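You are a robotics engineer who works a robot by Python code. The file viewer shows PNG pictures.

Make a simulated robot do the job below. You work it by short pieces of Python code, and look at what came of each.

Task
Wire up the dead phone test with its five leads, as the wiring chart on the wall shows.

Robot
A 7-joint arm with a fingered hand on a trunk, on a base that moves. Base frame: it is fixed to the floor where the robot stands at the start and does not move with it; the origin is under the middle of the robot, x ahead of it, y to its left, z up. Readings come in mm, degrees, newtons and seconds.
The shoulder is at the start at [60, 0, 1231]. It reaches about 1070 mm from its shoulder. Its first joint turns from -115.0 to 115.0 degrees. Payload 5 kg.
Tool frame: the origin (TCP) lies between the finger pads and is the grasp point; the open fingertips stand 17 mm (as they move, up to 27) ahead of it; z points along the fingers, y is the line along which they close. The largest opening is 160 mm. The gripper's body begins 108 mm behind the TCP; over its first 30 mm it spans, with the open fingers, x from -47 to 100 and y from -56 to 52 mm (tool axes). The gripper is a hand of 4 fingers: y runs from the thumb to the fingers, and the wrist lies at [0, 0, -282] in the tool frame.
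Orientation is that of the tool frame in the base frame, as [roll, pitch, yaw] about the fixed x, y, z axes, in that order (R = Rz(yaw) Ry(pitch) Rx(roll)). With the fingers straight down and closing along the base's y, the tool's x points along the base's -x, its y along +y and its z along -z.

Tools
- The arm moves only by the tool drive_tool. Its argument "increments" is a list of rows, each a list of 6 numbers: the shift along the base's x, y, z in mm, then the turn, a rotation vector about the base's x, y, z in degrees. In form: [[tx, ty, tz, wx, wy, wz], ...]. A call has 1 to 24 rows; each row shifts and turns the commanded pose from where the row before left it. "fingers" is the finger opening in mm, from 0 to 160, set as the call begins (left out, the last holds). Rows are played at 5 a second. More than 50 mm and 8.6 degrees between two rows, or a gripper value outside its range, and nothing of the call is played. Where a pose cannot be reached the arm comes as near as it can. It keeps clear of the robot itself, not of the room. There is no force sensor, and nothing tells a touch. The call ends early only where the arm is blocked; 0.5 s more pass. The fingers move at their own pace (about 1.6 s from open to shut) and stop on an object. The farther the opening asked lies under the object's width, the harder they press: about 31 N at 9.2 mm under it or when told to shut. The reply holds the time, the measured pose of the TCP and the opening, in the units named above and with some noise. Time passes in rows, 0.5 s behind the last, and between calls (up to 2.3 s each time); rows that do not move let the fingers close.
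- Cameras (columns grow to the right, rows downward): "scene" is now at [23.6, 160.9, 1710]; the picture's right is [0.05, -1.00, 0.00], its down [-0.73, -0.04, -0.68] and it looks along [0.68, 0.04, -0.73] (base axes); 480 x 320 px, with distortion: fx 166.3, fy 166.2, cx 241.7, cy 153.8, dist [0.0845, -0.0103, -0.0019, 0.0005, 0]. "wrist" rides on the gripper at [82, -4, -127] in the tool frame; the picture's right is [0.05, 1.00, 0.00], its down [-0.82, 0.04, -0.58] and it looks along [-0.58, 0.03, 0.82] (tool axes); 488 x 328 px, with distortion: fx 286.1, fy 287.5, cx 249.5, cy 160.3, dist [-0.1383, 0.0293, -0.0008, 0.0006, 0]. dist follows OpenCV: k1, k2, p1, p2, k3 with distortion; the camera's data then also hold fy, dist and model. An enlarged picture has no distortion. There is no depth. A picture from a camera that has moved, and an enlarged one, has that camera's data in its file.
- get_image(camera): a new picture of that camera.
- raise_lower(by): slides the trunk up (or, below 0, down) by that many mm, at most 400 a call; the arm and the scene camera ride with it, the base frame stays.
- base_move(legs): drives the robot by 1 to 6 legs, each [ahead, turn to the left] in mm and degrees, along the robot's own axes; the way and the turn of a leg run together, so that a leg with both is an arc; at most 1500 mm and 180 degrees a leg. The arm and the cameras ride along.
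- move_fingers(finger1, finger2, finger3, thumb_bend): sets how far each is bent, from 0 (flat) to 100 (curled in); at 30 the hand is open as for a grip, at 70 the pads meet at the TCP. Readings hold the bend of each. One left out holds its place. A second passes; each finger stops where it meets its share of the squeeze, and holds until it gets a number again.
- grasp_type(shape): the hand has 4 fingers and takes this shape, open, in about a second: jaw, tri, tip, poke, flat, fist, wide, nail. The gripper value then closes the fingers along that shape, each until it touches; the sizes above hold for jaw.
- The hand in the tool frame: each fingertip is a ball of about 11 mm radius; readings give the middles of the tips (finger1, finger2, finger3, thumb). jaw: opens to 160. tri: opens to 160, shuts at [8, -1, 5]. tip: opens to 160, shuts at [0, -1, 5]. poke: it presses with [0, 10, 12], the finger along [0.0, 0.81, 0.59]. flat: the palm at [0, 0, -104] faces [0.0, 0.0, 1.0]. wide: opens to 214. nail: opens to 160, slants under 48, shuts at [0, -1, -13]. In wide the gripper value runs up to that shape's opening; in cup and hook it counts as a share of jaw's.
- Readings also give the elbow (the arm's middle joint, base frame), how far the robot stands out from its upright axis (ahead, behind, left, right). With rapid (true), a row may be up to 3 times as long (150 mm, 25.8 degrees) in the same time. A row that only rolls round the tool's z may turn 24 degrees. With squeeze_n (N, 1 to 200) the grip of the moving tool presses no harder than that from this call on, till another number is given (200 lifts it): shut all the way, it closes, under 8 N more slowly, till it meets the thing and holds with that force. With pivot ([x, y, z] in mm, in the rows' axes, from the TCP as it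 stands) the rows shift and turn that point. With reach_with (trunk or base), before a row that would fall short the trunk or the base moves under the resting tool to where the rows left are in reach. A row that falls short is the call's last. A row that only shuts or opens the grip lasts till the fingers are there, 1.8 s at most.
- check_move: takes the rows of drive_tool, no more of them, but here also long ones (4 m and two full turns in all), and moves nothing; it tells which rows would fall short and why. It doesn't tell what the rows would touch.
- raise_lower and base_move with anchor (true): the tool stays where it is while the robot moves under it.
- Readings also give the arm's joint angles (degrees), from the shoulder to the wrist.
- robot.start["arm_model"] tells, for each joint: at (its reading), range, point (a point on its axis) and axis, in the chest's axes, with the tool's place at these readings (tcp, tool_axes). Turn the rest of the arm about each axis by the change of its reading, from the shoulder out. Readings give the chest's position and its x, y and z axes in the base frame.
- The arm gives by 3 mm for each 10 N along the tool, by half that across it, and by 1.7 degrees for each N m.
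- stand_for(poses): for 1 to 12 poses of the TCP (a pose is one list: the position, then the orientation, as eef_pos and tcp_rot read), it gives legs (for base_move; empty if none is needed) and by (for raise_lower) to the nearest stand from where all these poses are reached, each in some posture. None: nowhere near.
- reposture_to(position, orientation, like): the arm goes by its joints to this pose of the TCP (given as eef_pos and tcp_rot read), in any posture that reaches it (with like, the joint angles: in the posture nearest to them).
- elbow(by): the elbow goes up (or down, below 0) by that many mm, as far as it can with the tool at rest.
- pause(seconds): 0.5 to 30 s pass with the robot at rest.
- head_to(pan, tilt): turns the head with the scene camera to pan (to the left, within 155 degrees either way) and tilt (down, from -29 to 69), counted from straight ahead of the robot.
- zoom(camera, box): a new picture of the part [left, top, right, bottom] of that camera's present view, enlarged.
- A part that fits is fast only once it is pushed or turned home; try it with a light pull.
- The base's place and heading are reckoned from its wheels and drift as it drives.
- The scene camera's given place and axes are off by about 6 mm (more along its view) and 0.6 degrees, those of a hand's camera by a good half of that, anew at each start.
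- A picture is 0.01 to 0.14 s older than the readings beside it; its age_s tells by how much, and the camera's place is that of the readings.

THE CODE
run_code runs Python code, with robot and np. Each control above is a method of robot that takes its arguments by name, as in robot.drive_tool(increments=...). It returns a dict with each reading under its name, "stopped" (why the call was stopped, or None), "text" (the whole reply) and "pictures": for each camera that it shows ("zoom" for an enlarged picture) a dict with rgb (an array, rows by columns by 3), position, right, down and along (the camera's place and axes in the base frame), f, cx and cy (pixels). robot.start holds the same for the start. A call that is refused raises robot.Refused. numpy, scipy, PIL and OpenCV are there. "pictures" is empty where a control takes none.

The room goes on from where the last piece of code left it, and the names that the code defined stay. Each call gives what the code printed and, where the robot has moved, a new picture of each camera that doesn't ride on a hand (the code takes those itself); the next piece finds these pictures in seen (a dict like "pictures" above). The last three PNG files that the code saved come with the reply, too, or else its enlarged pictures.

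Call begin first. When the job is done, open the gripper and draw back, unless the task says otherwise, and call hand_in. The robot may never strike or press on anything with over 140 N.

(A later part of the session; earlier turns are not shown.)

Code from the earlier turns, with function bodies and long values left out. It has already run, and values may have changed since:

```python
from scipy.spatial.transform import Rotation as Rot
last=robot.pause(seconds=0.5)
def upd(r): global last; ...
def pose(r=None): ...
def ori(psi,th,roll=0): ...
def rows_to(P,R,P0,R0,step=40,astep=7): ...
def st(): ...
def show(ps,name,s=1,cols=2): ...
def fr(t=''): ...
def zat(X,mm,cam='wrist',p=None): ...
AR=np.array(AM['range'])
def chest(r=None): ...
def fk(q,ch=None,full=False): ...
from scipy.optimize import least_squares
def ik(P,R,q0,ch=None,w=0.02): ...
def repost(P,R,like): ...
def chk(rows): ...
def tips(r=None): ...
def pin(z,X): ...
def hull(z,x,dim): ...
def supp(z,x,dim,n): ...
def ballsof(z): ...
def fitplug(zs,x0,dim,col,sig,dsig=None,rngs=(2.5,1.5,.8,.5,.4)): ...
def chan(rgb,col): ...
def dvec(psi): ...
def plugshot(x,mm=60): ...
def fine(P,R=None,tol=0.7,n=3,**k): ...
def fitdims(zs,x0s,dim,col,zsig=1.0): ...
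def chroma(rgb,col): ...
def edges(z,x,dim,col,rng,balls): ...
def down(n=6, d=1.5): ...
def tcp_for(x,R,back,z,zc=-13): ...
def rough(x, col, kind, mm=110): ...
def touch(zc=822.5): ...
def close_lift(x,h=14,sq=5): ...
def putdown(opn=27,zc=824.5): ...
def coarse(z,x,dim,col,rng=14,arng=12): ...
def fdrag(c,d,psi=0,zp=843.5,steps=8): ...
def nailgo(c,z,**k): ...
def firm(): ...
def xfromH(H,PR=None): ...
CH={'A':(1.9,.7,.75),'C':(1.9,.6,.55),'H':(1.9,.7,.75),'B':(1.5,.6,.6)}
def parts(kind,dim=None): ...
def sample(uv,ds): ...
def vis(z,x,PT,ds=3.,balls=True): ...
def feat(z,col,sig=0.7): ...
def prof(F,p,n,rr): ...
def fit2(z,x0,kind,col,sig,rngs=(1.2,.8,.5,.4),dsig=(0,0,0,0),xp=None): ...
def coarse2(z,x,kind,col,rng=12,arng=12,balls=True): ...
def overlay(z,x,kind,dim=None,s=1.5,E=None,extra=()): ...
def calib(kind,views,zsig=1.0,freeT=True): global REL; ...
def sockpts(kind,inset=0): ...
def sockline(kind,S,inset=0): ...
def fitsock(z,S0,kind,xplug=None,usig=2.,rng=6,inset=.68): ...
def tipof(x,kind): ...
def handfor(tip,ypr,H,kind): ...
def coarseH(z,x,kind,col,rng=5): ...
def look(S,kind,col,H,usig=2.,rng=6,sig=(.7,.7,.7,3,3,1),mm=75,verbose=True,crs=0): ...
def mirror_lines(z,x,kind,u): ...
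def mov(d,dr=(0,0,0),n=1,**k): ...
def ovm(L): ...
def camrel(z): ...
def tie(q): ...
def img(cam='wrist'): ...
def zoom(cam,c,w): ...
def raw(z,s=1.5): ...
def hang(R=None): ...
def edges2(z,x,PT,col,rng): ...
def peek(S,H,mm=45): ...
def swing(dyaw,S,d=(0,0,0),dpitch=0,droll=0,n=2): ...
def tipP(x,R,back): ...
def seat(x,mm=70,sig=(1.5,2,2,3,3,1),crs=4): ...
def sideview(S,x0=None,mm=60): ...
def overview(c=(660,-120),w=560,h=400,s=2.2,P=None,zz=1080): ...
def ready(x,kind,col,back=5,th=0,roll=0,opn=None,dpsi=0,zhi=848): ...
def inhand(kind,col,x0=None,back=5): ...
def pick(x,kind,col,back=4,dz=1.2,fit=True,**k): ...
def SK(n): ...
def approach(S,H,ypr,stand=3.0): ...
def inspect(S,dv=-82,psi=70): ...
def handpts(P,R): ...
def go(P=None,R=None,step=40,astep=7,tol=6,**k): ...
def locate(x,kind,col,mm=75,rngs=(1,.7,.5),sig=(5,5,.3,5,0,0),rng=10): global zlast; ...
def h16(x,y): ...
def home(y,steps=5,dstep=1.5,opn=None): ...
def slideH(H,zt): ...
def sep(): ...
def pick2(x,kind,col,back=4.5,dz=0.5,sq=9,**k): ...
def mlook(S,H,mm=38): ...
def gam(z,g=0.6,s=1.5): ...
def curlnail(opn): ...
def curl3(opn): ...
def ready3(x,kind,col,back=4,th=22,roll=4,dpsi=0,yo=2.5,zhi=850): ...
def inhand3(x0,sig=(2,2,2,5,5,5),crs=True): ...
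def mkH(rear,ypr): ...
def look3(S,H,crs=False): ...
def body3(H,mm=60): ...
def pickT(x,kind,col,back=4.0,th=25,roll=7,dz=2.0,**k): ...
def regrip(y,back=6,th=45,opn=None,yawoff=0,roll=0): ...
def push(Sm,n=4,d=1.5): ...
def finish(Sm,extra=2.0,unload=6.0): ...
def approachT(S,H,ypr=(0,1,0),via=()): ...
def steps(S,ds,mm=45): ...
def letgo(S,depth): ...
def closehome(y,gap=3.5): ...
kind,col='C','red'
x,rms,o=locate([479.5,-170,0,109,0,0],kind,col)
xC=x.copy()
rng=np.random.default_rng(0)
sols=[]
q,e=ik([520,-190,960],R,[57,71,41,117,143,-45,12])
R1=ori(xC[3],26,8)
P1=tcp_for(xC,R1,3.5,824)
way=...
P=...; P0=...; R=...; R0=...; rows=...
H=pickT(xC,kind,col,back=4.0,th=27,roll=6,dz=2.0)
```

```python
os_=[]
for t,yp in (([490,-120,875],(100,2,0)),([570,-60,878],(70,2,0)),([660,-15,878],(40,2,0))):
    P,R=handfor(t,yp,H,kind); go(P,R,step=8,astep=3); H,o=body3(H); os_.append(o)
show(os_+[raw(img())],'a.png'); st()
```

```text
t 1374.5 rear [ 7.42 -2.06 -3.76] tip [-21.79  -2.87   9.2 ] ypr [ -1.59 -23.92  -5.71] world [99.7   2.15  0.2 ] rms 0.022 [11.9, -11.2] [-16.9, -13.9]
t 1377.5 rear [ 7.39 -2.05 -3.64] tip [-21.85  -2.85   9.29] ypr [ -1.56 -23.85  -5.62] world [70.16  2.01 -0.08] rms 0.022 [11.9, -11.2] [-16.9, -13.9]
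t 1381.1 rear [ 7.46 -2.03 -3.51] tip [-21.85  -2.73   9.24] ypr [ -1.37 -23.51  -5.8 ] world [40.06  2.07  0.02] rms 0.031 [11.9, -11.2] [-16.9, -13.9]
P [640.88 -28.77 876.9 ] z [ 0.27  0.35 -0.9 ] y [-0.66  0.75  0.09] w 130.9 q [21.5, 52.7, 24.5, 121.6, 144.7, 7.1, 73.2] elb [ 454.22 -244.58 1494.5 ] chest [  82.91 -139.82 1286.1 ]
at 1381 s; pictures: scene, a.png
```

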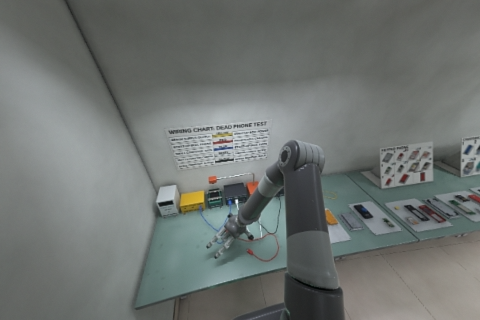

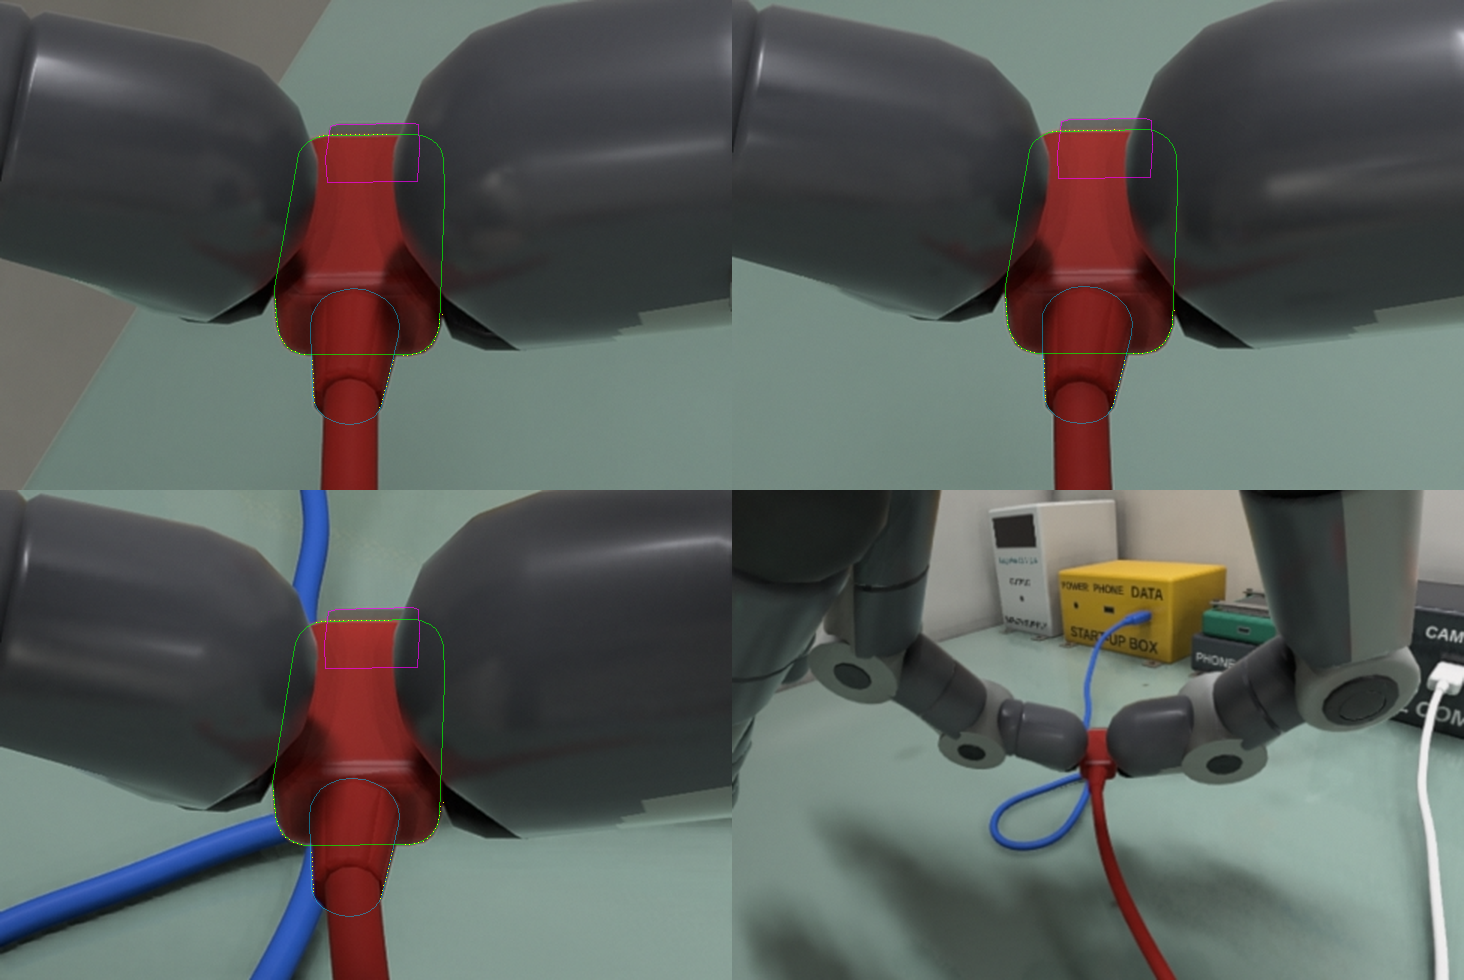

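```python
S=np.array([865.,25.3,866.5])
def sols(P,R,n=40):
    rng=np.random.default_rng(0); L=[]
    for i in range(n):
        q,e=ik(P,R,rng.uniform(AR[:,0]+5,AR[:,1]-5),w=0.002)
        if e<1: L.append(q)
    lastq=None
    for q in sorted(L,key=lambda q:(q[5]>0,q[2])):
        if lastq is None or np.abs(q-lastq).max()>8: print(q.round(0),fk(q,full=True)[2][3].round(0)); lastq=q
def chkway(way,step=30,astep=6):
    P0,R0=pose(); rows=[]
    for P,R in way: rows+=rows_to(P,R,P0,R0,step,astep); P0,R0=P,R
    return len(rows),chk(rows)
way=[handfor(t,yp,H,kind) for t,yp in (([760,15,875],(15,2,0)),(S-[28,0,0],(2,1.5,0)),(S+[4,0,0],(2,1.5,0)))]
print(chkway(way)); sols(*way[-1]); P,R=way[-1]; print(hang(R),P+np.array(last['fingertips'])@R.T)
```

```text
(10, None)
[-51.  84. -60.  86. -59. -53.  55.] [ 411.  142. 1306.]
[ -27.   64.  -19.   86. -104.  -17.   45.] [ 474.   12. 1423.]
[ -18.   62.   -7.   86. -134.   -9.   64.] [ 487.  -31. 1432.]
[ -17.   62.   -5.   86. -144.   -8.   72.] [ 489.  -40. 1433.]
[-10.  62.   4.  86. 161.  -7. 121.] [ 497.  -73. 1433.]
[ -8.  62.   7.  86. 144.  -9. 136.] [ 499.  -85. 1432.]
[ -2.  63.  16.  86. 120. -13. 158.] [ 505. -117. 1426.]
[  3.  65.  23.  86. 109. -19. 167.] [ 509. -146. 1417.]
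[ 33. 111.  89.  86.  75. -81. 169.] [ 468. -301. 1147.]
[  12.  145.  144.   86.   51. -109.  150.] [ 392. -168.  989.]
[ -36.   68.  -32.   86.   80.   27. -151.] [ 457.   59. 1401.]
[ -24.   63.  -15.   86.   61.   14. -138.] [ 479.   -4. 1427.]
[ -20.   62.  -10.   86.   51.   11. -128.] [ 484.  -21. 1431.]
[ -16.   62.   -4.   86.   26.    8. -106.] [ 490.  -44. 1433.]
[-10.  62.   4.  86. -21.   7. -64.] [ 496.  -72. 1433.]
[ -7.  62.   8.  86. -42.   9. -46.] [ 500.  -87. 1432.]
[ -6.  62.  11.  86. -53.  10. -38.] [ 502.  -97. 1430.]
[ -3.  63.  13.  86. -61.  12. -32.] [ 504. -108. 1428.]
[ 10.  68.  33.  86. -92.  26. -22.] [ 512. -180. 1400.]
[  17.   74.   44.   86. -104.   36.  -25.] [ 513. -224. 1369.]
[  25.   83.   59.   86. -119.   51.  -32.] [ 508. -271. 1311.]
[  33.  108.   86.   86. -147.   78.  -54.] [ 475. -304. 1167.]
[  32.  119.   98.   86. -161.   89.  -66.] [ 453. -288. 1104.]
[  12.  145.  144.   86.  161.  109. -100.] [ 393. -168.  989.]
[ 0.95 25.03  5.76] [[804.19 149.48 879.26]
 [839.5   37.32 876.89]
 [858.01 149.55 904.63]
 [840.52   8.41 876.92]]
at 1381 s; pictures: scene
```

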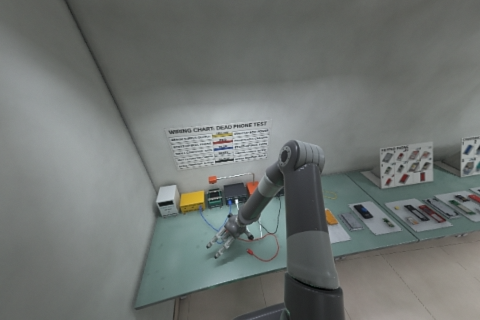

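```python
C0,CR0=chest(); P,R=way[-1]
for dz in (-80,-150,-220):
    ch=(C0+[0,0,dz],CR0); print(dz)
    for q3 in (10,25,40,55):
        def f(q):
            p,r=fk(q,ch); return np.r_[p-P,Rot.from_matrix(r@R.T).as_rotvec(degrees=True)*3,q[2]-q3]
        s=least_squares(f,[0,60,q3,90,135,-20,140]); print('  ',s.x.round(0),round(s.cost,2),fk(s.x,ch,True)[2][3].round(0))
    Pn,Rn=pose()
    for q3 in (25,40,55):
        def f(q):
            p,r=fk(q,ch); return np.r_[p-Pn,Rot.from_matrix(r@Rn.T).as_rotvec(degrees=True)*3,q[2]-q3]
        s=least_squares(f,[25,60,q3,120,135,-20,80]); print('  now',s.x.round(0),round(s.cost,2),fk(s.x,ch,True)[2][3].round(0))
```

```text
-80
   [ -6.  53.  10.  90. 155. -15. 129.] 0.0 [ 473.  -99. 1407.]
   [  5.  56.  25.  90. 125. -22. 154.] 0.0 [ 483. -151. 1394.]
   [ 15.  61.  40.  90. 110. -33. 165.] 0.0 [ 492. -204. 1366.]
   [ 23.  70.  55.  90. 101. -46. 171.] 0.0 [ 497. -255. 1319.]
  now [ 21.  40.  25. 125.  68.   7. 156.] 0.0 [ 407. -223. 1479.]
  now [ 34.  46.  40. 125. 114.  -6. 111.] 0.0 [ 404. -286. 1454.]
  now [ 46.  56.  55. 125.  97. -22. 129.] 0.0 [ 397. -360. 1402.]
-150
   [ -6.  46.  10.  92. 166. -21. 121.] 0.0 [ 445. -102. 1378.]
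   [  5.  48.  25.  92. 141. -26. 142.] 0.0 [ 455. -148. 1367.]
   [ 15.  53.  40.  92. 124. -35. 156.] 0.0 [ 466. -197. 1344.]
   [ 23.  61.  55.  92. 112. -46. 165.] 0.0 [ 477. -247. 1304.]
  now [ 21.  29.  25. 126. 224. -15.  15.] 0.0 [ 355. -202. 1456.]
  now [ 34.  34.  40. 126. 183. -12.  51.] 0.0 [ 356. -251. 1442.]
  now [ 46.  42.  55. 126. 135. -18.  98.] 0.0 [ 358. -313. 1410.]
-220
   [ -6.  39.  10.  91. 174. -29. 118.] 0.0 [ 416. -105. 1341.]
   [  5.  41.  25.  91. 155. -32. 134.] 0.0 [ 426. -146. 1333.]
   [ 15.  46.  40.  91. 138. -38. 147.] 0.0 [ 438. -190. 1314.]
   [ 23.  53.  55.  91. 125. -48. 158.] 0.0 [ 452. -237. 1281.]
  now [ 21.  19.  25. 126. 219. -26.  30.] 0.0 [ 301. -182. 1419.]
  now [ 34.  22.  40. 126. 202. -24.  43.] 0.0 [ 303. -217. 1412.]
  now [ 46.  28.  55. 126. 177. -23.  65.] 0.0 [ 307. -264. 1396.]
at 1381 s; pictures: none, as the robot has not moved
```

```python
print(upd(robot.elbow(by=-60))['stopped']); st(); H,o1=body3(H)
P,R=handfor([750,15,876],(15,2,0),H,kind); go(P,R,step=8,astep=3); st(); H,o2=body3(H)
show([o1,o2,raw(img())],'a.png')
```

```text
None
P [640.98 -28.8  877.4 ] z [ 0.28  0.35 -0.9 ] y [-0.66  0.75  0.09] w 130.9 q [-41.5, 62.5, -43.4, 121.8, 96.6, 63.7, 126.1] elb [ 426.86   76.16 1438.3 ] chest [  82.75 -139.98 1286.  ]
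t 1384.4 rear [ 7.6  -2.02 -3.21] tip [-21.78  -2.62   9.39] ypr [ -1.19 -23.22  -5.63] world [40.12  2.58 -0.07] rms 0.023 [11.9, -11.2] [-16.9, -13.9]
P [726.18  11.26 874.4 ] z [ 0.39  0.2  -0.9 ] y [-0.28  0.96  0.09] w 130.9 q [-47.8, 64.9, -43.4, 110.9, 104.4, 46.0, 165.4] elb [ 409.57  110.04 1422.4 ] chest [  83.06 -138.08 1284.1 ]
t 1387.2 rear [ 7.56 -2.03 -3.2 ] tip [-21.8   -2.62   9.45] ypr [ -1.16 -23.31  -4.62] world [15.17  2.    1.21] rms 0.023 [11.9, -11.2] [-16.9, -13.9]
at 1389 s; pictures: scene, a.png
```

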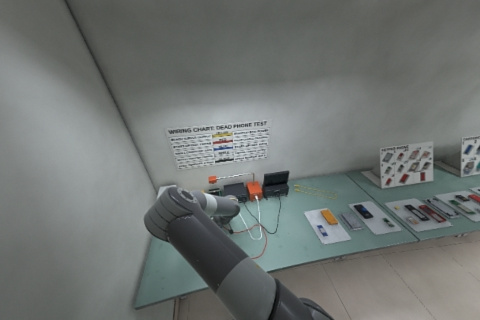

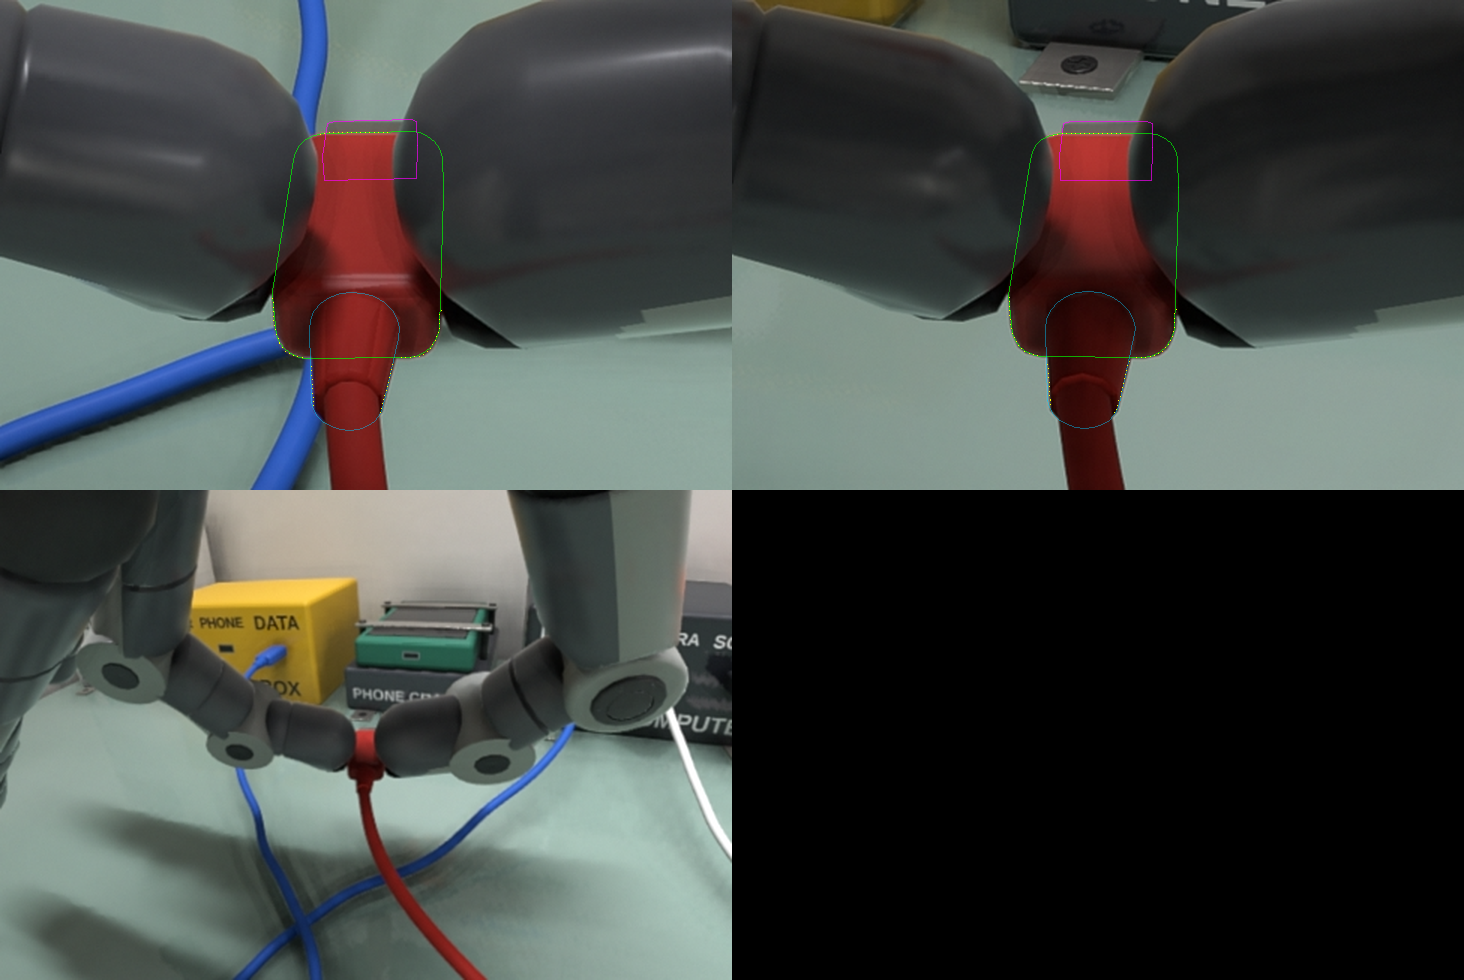

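```python
def ikq3(P,R,q3,q0,ch=None):
    def f(q):
        p,r=fk(q,ch); return np.r_[p-P,Rot.from_matrix(r@R.T).as_rotvec(degrees=True)*3,q[2]-q3]
    s=least_squares(f,q0); return s.x,s.cost
Pn,Rn=pose(); q=np.array(last['joint angles'],float); Q=[q]
for q3 in (-30,-18,-8):
    q,c=ikq3(Pn,Rn,q3,q); print(q.round(0),round(c,2)); Q.append(q)
q=np.array([10,55,30,110,110,-15,130.]); Q2=[]
for q3 in (18,28,38,48):
    q,c=ikq3(Pn,Rn,q3,q); print(q.round(0),round(c,2)); Q2.append(q)
def dev(a,b):
    D=[]
    for t in np.linspace(0,1,11):
        p,r=fk(a+t*(b-a)); D.append(np.r_[p-Pn,np.degrees(Rot.from_matrix(r@Rn.T).magnitude())])
    D=np.array(D); return D[np.argmax(np.linalg.norm(D[:,:3],axis=1))].round(1)
for i,a in enumerate(Q):
    for j,b in enumerate(Q2): print(i,j,dev(a,b))
```

```text
[-37.  58. -30. 111. 107.  33. 159.] 0.0
[-27.  54. -18. 111. 113.  24. 152.] 0.0
[-18.  52.  -8. 111. 121.  17. 142.] 0.0
[  5.  54.  18. 111.  31. -10. 231.] 0.0
[ 13.  57.  28. 111.  57. -16. 203.] 0.0
[ 21.  62.  38. 111.  68. -24. 190.] 0.0
[ 29.  68.  48. 111.  73. -34. 182.] 0.0
0 0 [-108.1  -42.7  -79.2   20.5]
0 1 [-110.6  -30.4  -94.7   18.6]
0 2 [-128.   -27.5 -116.    19.5]
0 3 [-158.   -26.5 -142.6   22.2]
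1 0 [-76.5 -27.1 -53.3  15.2]
1 1 [-79.8 -17.6 -65.7  14. ]
1 2 [-95.  -14.9 -84.4  15.2]
1 3 [-120.9  -13.  -109.    18. ]
2 0 [-56.5 -17.5 -35.9  11.6]
2 1 [-60.7 -10.  -45.8  11.1]
2 2 [-74.7  -7.3 -62.1  12.6]
2 3 [-97.8  -4.6 -84.2  15.4]
3 0 [-44.3 -11.4 -24.9   9.3]
3 1 [-49.8  -5.1 -33.    9.5]
3 2 [-63.4  -2.3 -47.1  11.3]
3 3 [-85.3   1.2 -66.7  14.2]
at 1389 s; pictures: none, as the robot has not moved
```

```python
q=np.array(last['joint angles'],float); Pn,Rn=fk(q); Qs=[q]
for q3,q5 in zip((-30,-18,-6,5,16,27,38),(107,113,122,128,128,122,115)):
    def f(v):
        p,r=fk(v); return np.r_[(p-Pn)*3,Rot.from_matrix(r@Rn.T).as_rotvec(degrees=True),(v[2]-q3)*10,(v[4]-q5)*10]
    q=least_squares(f,q).x; p,r=fk(q); print(q.round(0),(p-Pn).round(1),hang(r).round(1),dev(Qs[-1],q),(p+np.array(last['fingertips'])@r.T)[[0,2]].round(0).tolist()); Qs.append(q)
print(pose()[0]-Pn, np.degrees(Rot.from_matrix(pose()[1]@Rn.T).magnitude()))
```

```text
[-37.  58. -30. 111. 107.  33. 160.] [ 0. -0.  0.] [14.  25.2  6. ] [-1.5 -1.7 -3.6  0.3] [[658.0, 122.0, 888.0], [710.0, 134.0, 913.0]]
[-27.  54. -18. 111. 113.  24. 151.] [-0.  0. -0.] [14.  25.4  5.9] [-0.5 -0.7 -2.1  0.1] [[658.0, 122.0, 887.0], [710.0, 134.0, 913.0]]
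[-16.  52.  -6. 111. 122.  16. 140.] [ 0. -0.  0.] [14.  25.1  6. ] [-0.1 -0.6 -1.8  0.1] [[658.0, 122.0, 888.0], [710.0, 134.0, 913.0]]
[ -6.  52.   5. 110. 128.   8. 131.] [ 0. -0.  0.] [14.2 23.7  7.1] [-0.5 -0.5 -1.7  1. ] [[657.0, 121.0, 891.0], [710.0, 134.0, 915.0]]
[  4.  54.  16. 108. 128.   0. 129.] [ 0. -0.  0.] [14.5 21.6  9. ] [-1.3  0.1 -2.1  3.6] [[656.0, 119.0, 896.0], [710.0, 133.0, 918.0]]
[ 14.  57.  27. 106. 122. -10. 134.] [ 0.1 -0.   0. ] [14.9 19.1 10.2] [-2.4  1.  -2.3  6.6] [[656.0, 118.0, 900.0], [710.0, 132.0, 920.0]]
[ 22.  62.  38. 104. 115. -21. 140.] [ 0.1 -0.   0.1] [15.2 17.1 10.4] [-2.9  1.3 -2.4  9. ] [[656.0, 118.0, 902.0], [711.0, 132.0, 920.0]]
[ 0.5  -0.64  0.42] 0.15811855926627438
at 1389 s; pictures: none, as the robot has not moved
```

```python
for qk in Qs[1:]:
    p,r=fk(qk)
    try: repost(p,r,qk)
    except robot.Refused as e: print('refused',e); break
    qq=np.array(last['joint angles']); print(qq,pose()[0],hang())
    if np.abs(qq-qk).max()>25: print('off plan'); break
H,o=body3(H); show([o,raw(img())],'a.png'); st()
```

```text
[-35.7  57.3 -28.6 110.7 107.2  32.2 159.5] [725.58  11.98 874.2 ] [13.9 25.1  5.8]
[-27.   54.2 -18.2 110.6 111.7  24.  153.1] [725.64  12.49 874.  ] [13.9 25.1  5.8]
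[-16.4  52.4  -6.1 110.6 122.1  15.6 140.2] [725.86  11.57 874.5 ] [14.  24.9  5.9]
[ -6.   52.3   5.  109.5 126.1   8.2 133.2] [725.42  11.19 874.8 ] [14.4 23.6  7.2]
[  3.1  53.6  14.9 107.9 122.6   0.8 134.7] [725.07  11.42 876.7 ] [14.5 21.7  8.7]
[ 13.   56.9  26.3 105.7 123.6  -9.  132.2] [725.17  11.07 876.4 ] [14.8 19.4 10.3]
[ 20.4  61.2  36.1 104.  117.7 -19.1 137.8] [725.04  11.95 876.3 ] [15.2 17.1 10.7]
t 1397.3 rear [ 7.65 -2.02 -2.84] tip [-21.64  -2.48   9.96] ypr [ -0.89 -23.61  -3.39] world [18.69 -6.27  7.16] rms 0.018 [11.9, -11.2] [-16.9, -13.9]
P [725.04  11.95 876.3 ] z [ 0.23  0.25 -0.94] y [-0.31  0.93  0.18] w 130.9 q [20.4, 61.2, 36.1, 104.0, 117.7, -19.1, 137.8] elb [ 483.34 -239.41 1442.7 ] chest [  82.81 -137.89 1285.3 ]
at 1397 s; pictures: scene, a.png
```

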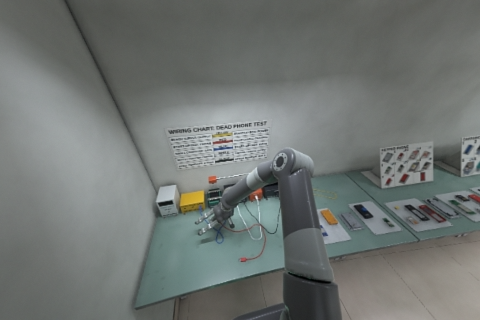

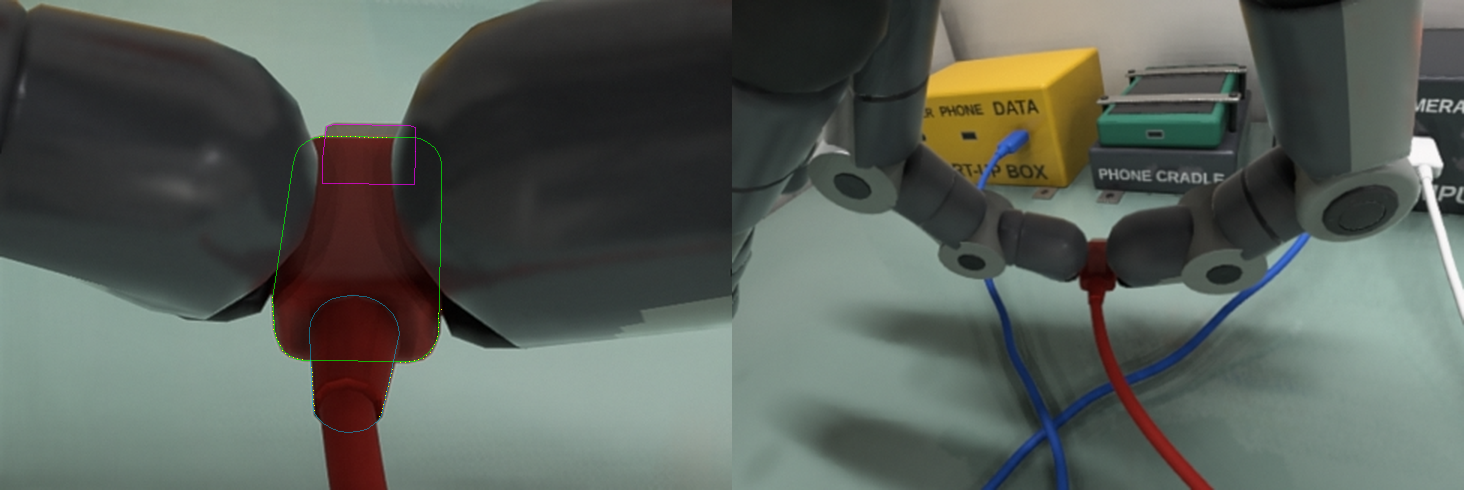

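```python
upd(robot.raise_lower(by=-150,anchor=True)); st()
S,H=approachT(S,H,ypr=(3,1.5,1.5),via=[([800,22,872],(6,1,2))]); st(); print(tips())
```

```text
P [725.45  11.61 877.1 ] z [ 0.23  0.25 -0.94] y [-0.31  0.93  0.17] w 130.9 q [32.5, 50.1, 54.2, 107.7, 135.7, -36.6, 131.8] elb [ 424.61 -278.46 1367.7 ] chest [  82.37 -139.22 1137.2 ]
t 1403.2 rear [ 7.73 -2.04 -2.97] tip [-21.6   -2.32   9.76] ypr [ -0.56 -23.45  -2.47] world [3.51 1.49 2.39] rms 0.021 [11.9, -11.2] [-16.9, -13.9]
t 1404.3 rear [ 7.87 -2.04 -2.9 ] tip [-21.56  -2.28   9.61] ypr [ -0.47 -23.03  -1.95] world [2.99 2.09 1.79] rms 0.013 [11.9, -11.2] [-16.9, -13.9]
TCP [829.35  26.47 865.9 ] hand [ 1.9 25.1  3.9] sock [865.49  26.38 866.16] 118 tip-sock (fixed H) [-12.44  -0.75   0.06] ypr [2.99 2.09 1.79] f3 [841.78 150.44 901.09]
P [829.35  26.47 865.9 ] z [ 0.42  0.08 -0.9 ] y [-0.06  1.    0.06] w 130.9 q [10.9, 49.5, 34.6, 94.6, 125.9, -31.6, 155.8] elb [ 456.52 -175.58 1364.3 ] chest [  82.53 -139.37 1137.2 ]
[[788.01 149.48 875.63]
 [823.63  37.4  876.62]
 [841.78 150.44 901.09]
 [824.73   8.5  877.5 ]]
at 1404 s; pictures: scene, a.png
```

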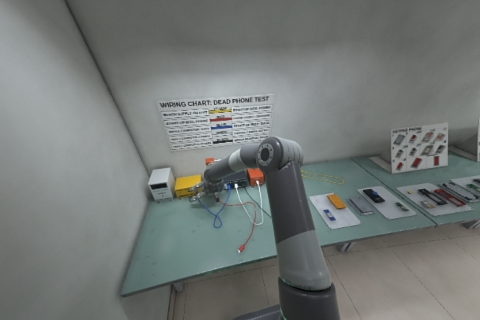

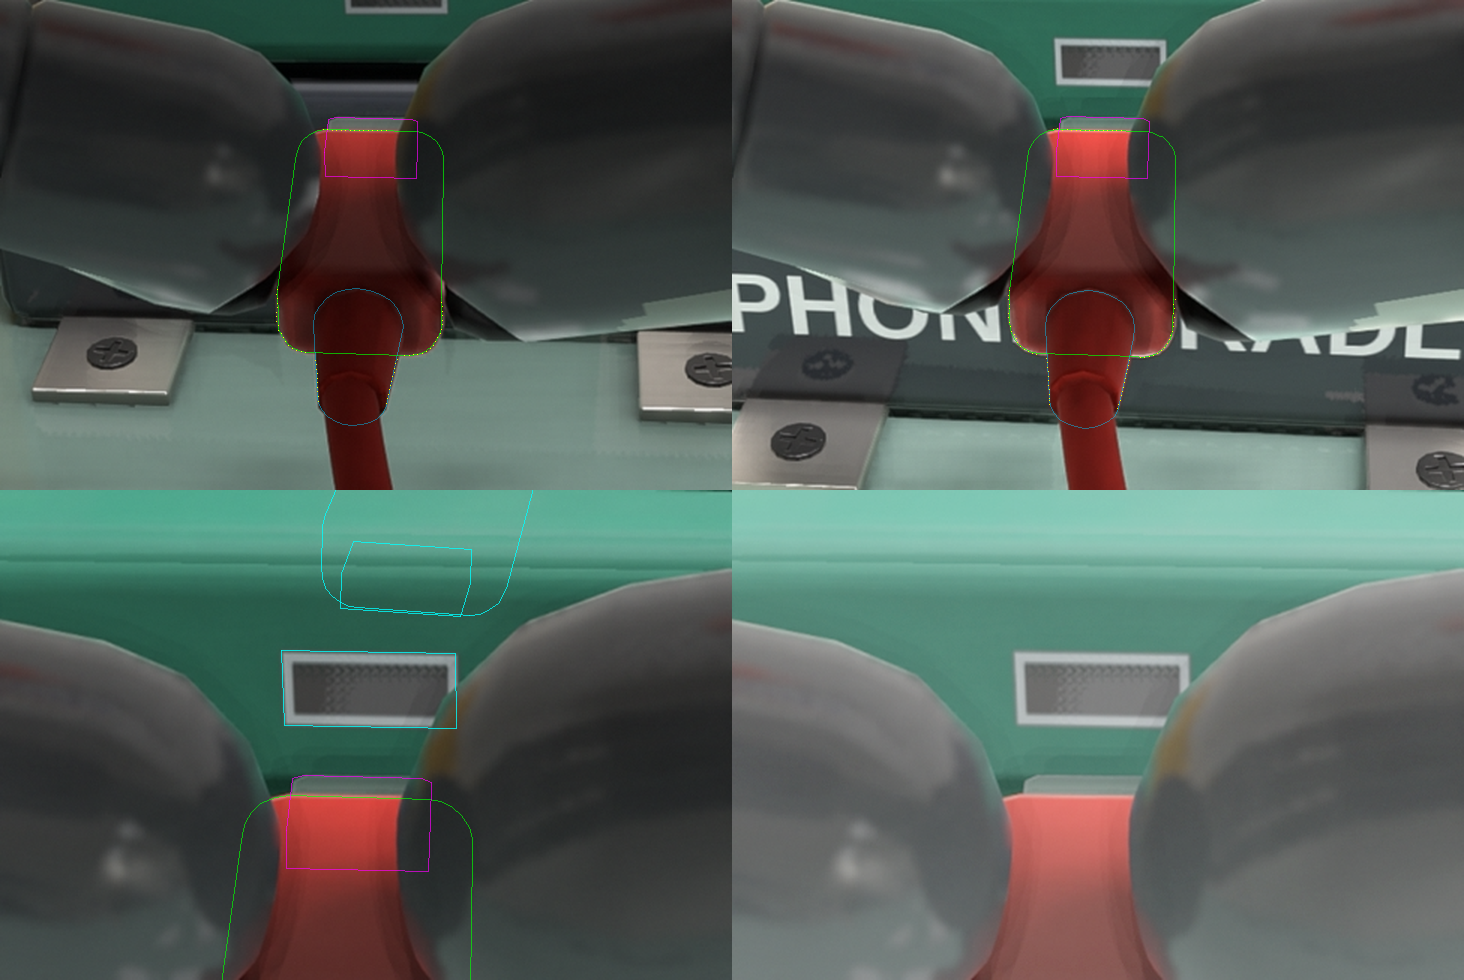

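```python
mov([8.5,0.7,0],n=2); S,z2,oo=mlook(S,H,30); show([oo[0],gam(z2)],'a.png')
```

```text
TCP [838.43  27.14 867.2 ] hand [ 2.  25.1  3.8] sock [865.48  26.78 866.8 ] 59 tip-sock (fixed H) [-3.36 -0.46  0.73] ypr [3.05 2.09 1.7 ] f3 [850.73 151.18 902.2 ]
at 1405 s; pictures: scene, a.png
```

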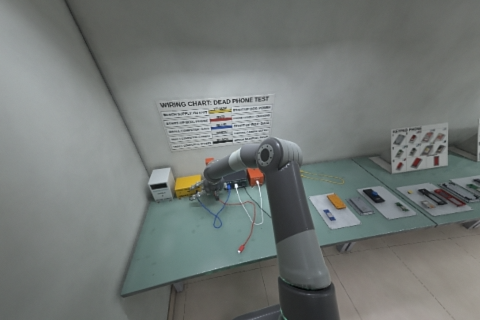

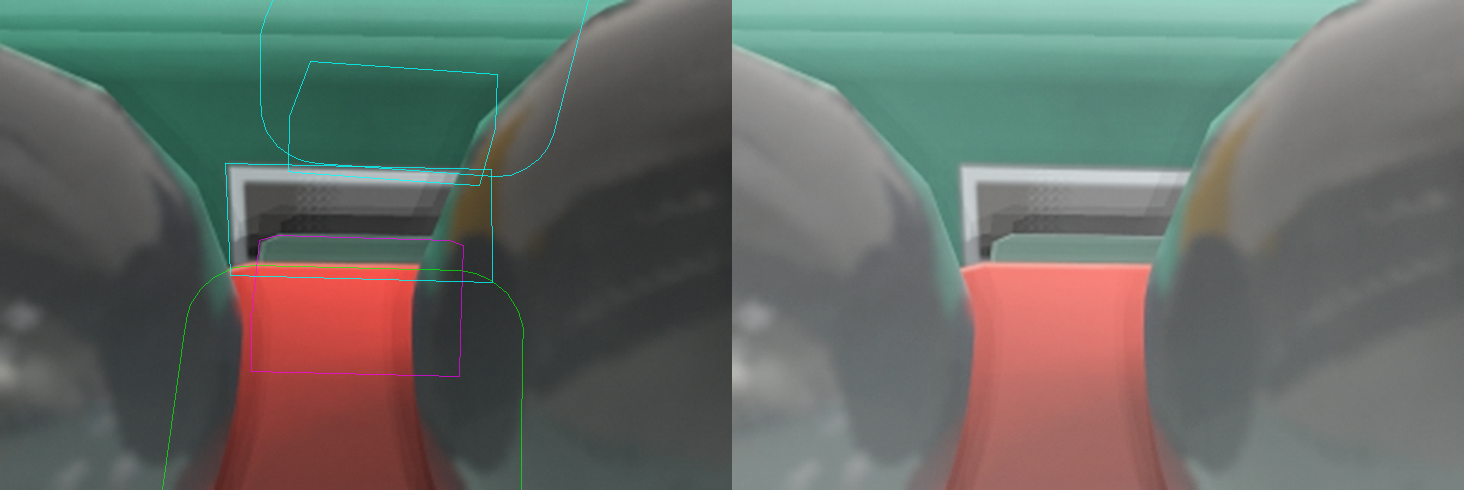

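```python
print(CH); x2=xfromH(H,z2['pose']); t=tipof(x2,kind); print(t,S,z2['position'],pin(z2,np.array([t,t+[0,0,1.25],S,S+[0,0,1.25],t+[3.36,0,1.25]]))*1.5)
```

```text
{'A': (2.056, 0.5654, 1.2850000000000001), 'C': (np.float64(1.9377325725304817), np.float64(0.5832655335201782), np.float64(0.8835732018895344)), 'H': (np.float64(2.039032714368775), np.float64(0.6087000798081862), np.float64(1.3315495976259584)), 'B': (1.5, 0.6, 0.6)}
[862.13  26.32 867.53] [865.48  26.78 866.8 ] [708.03  10.54 949.6 ] [[362.65 245.81]
 [362.02 218.24]
 [359.36 222.85]
 [358.73 195.71]
 [369.56 180.07]]
at 1405 s; pictures: none, as the robot has not moved
```

```python
def steps2(S,H,ds,mm=28):
    ims=[]
    for d in ds:
        mov(d); x=xfromH(H); print(pose()[0],hang(),sep(),'tip-S',tipof(x,kind)-S); ims.append(gam(zat(S-[3,0,0],mm),.7))
    show(ims,'a.png')
steps2(S,H,[[2.0,0.3,-0.6],[1.5,0,0],[1.5,0,0]])
```

```text
[841.15  27.39 867.9 ] [ 2.  25.1  3.8] sep 28.8 dz -2.7 tip-S [-0.64 -0.2   1.43]
[842.48  26.63 867.6 ] [ 2.  25.1  3.8] sep 28.8 dz -2.7 tip-S [ 0.69 -0.96  1.13]
[841.91  27.14 866.4 ] [ 2.1 25.2  3.9] sep 28.8 dz -2.7 tip-S [ 0.12 -0.4  -0.03]
at 1407 s; pictures: scene, a.png
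```

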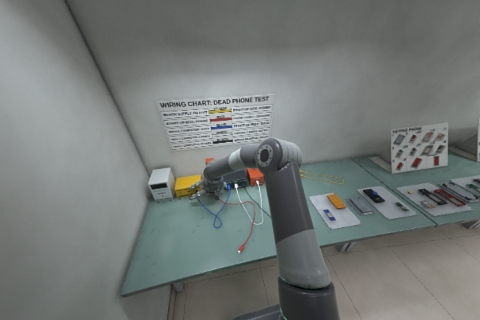

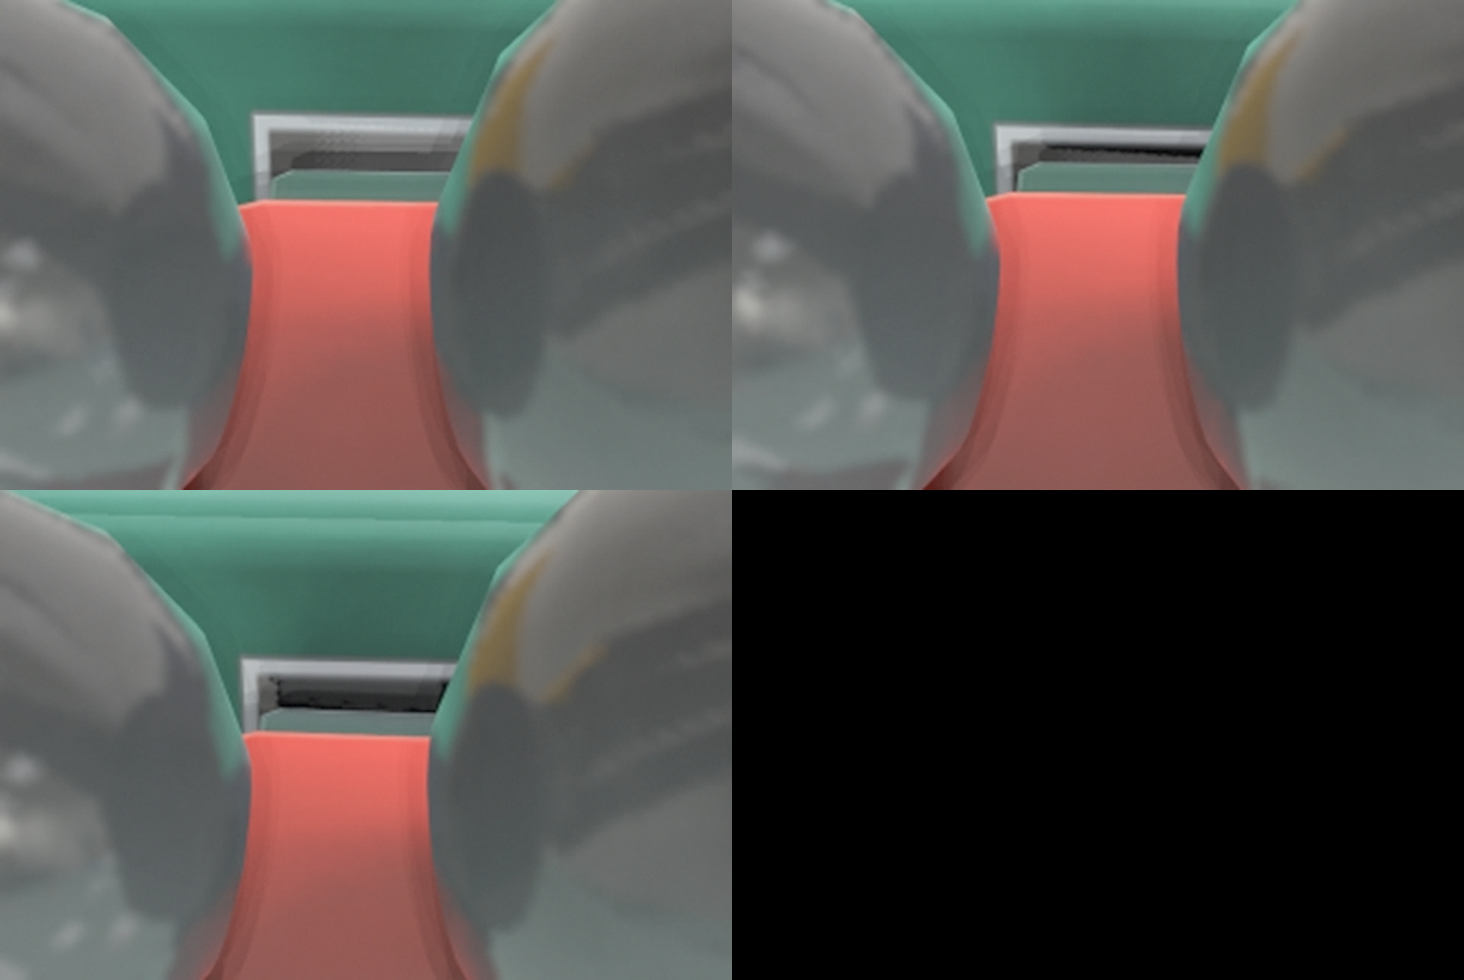

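```python
H,o=body3(H); S2,z2,oo=mlook(S,H,30); show([o,oo[0],gam(z2,.7),raw(img())],'a.png'); fr()
```

```text
t 1406.9 rear [ 7.97 -2.04 -2.8 ] tip [-21.09  -2.18  10.54] ypr [ -0.27 -24.67  -0.53] world [3.48 0.56 3.11] rms 0.011 [11.9, -11.2] [-16.9, -13.9]
TCP [841.91  27.14 866.4 ] hand [ 2.1 25.2  3.9] sock [865.48  26.32 865.77] 39 tip-sock (fixed H) [ 0.09  0.23 -0.04] ypr [3.48 0.56 3.11] f3 [853.84 151.16 901.62]
 fingers 130.8 [[29.6, 125.7, -16.1], [0.3, 11.9, -11.2], [-29.9, 124.9, -16.4], [-0.2, -16.9, -13.9]] [1.0, 74.0, 1.0, 59.0]
at 1407 s; pictures: a.png
```

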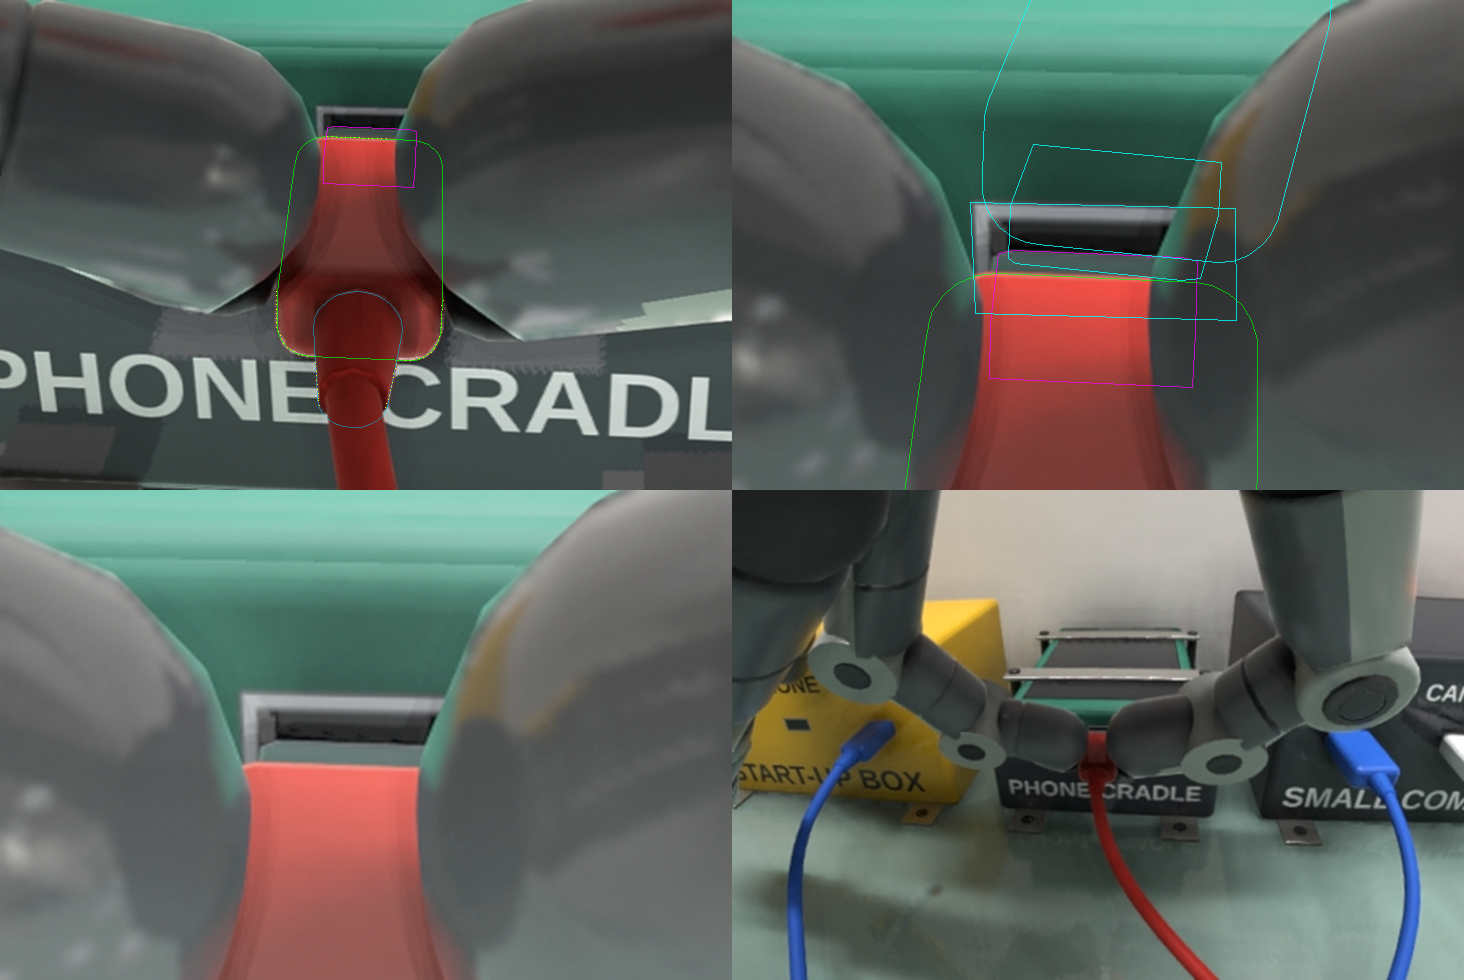

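```python
S=S2; steps2(S,H,[[1.2,-0.2,0],[1.2,0,0],[1.2,0,0]]); print(tips())
```

```text
[844.06  26.95 867.1 ] [ 2.2 25.1  3.8] sep 28.8 dz -2.7 tip-S [2.24 0.06 0.62]
[845.1   26.29 866.  ] [ 2.  25.1  3.9] sep 28.8 dz -2.7 tip-S [ 3.28 -0.66 -0.48]
[845.1   26.29 865.9 ] [ 2.  25.1  3.9] sep 28.8 dz -2.7 tip-S [ 3.28 -0.66 -0.58]
[[803.54 149.23 875.63]
 [839.36  37.21 876.62]
 [857.31 150.29 901.09]
 [840.51   8.31 877.5 ]]
at 1409 s; pictures: scene, a.png
```

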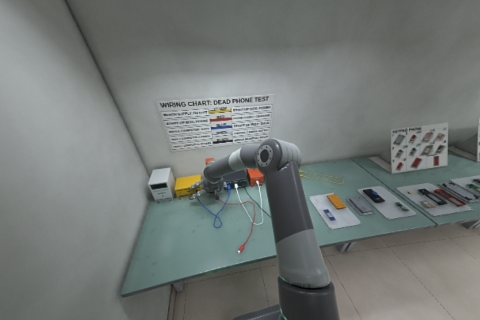

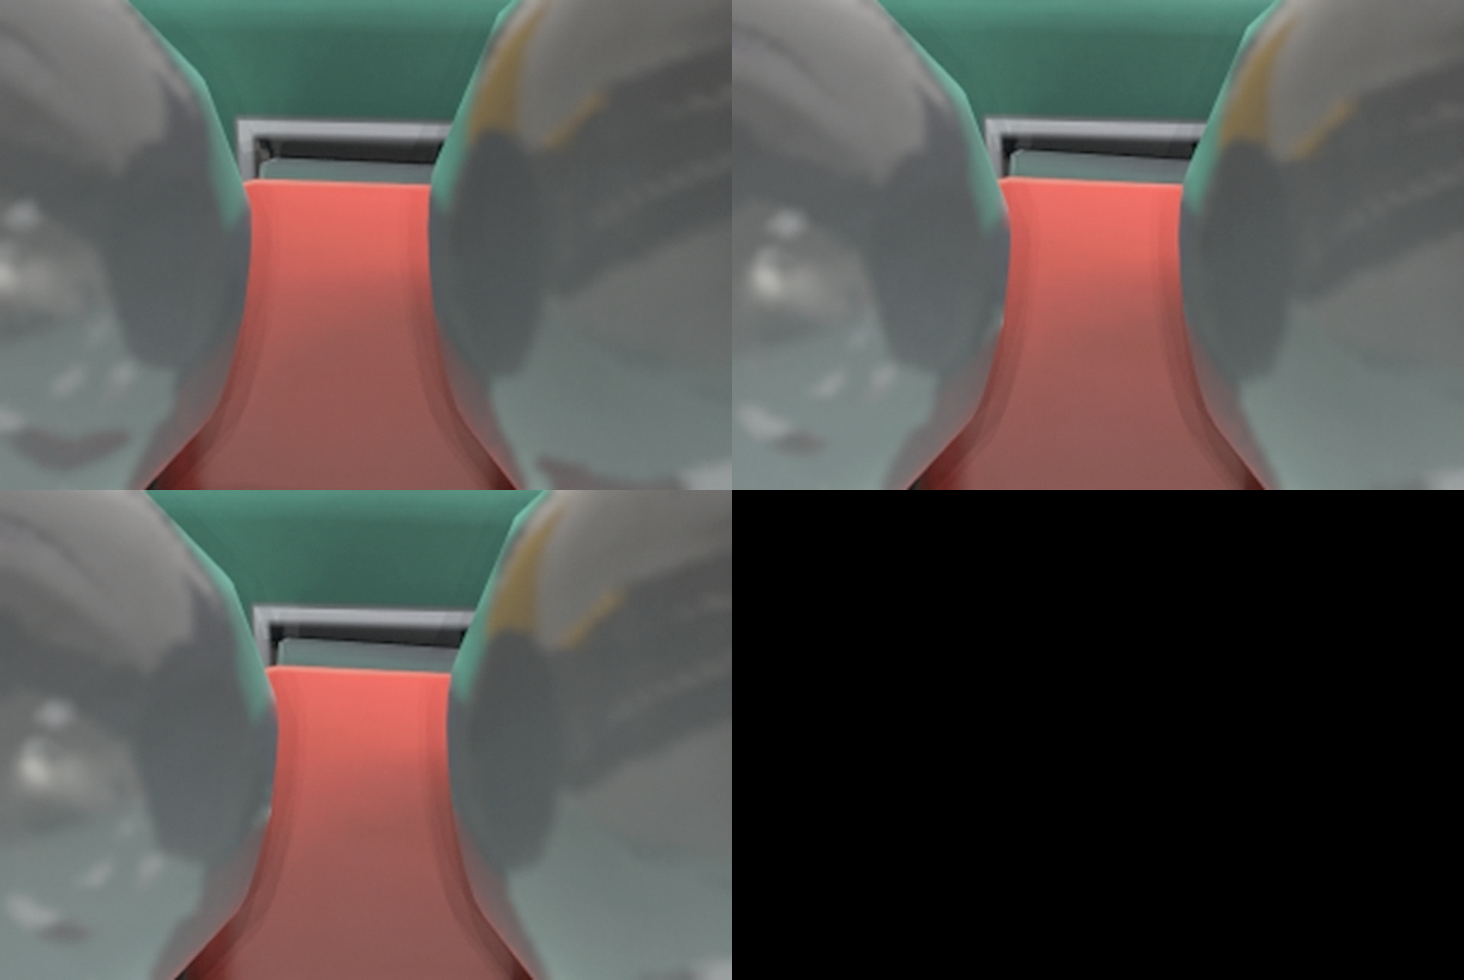

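```python
H,o=body3(H); S2,z2,oo=mlook(S,H,24); show([o,oo[0],gam(z2,.7),raw(img())],'a.png'); fr()
```

```text
t 1408.7 rear [ 8.67 -2.06 -2.99] tip [-20.94  -1.85   9.06] ypr [  0.41 -22.14  -0.33] world [3.85 3.02 3.03] rms 0.017 [11.9, -11.2] [-16.9, -13.9]
TCP [845.1   26.29 865.9 ] hand [ 2.  25.1  3.9] sock [  865.48 -1162.89   866.89] 37 tip-sock (fixed H) [   2.5  1188.75   -0.41] ypr [3.85 3.02 3.03] f3 [857.31 150.29 901.09]
 fingers 130.7 [[29.6, 125.7, -16.1], [0.3, 11.9, -11.2], [-29.9, 124.9, -16.4], [-0.2, -16.9, -13.9]] [1.0, 74.0, 1.0, 59.0]
at 1409 s; pictures: a.png
```

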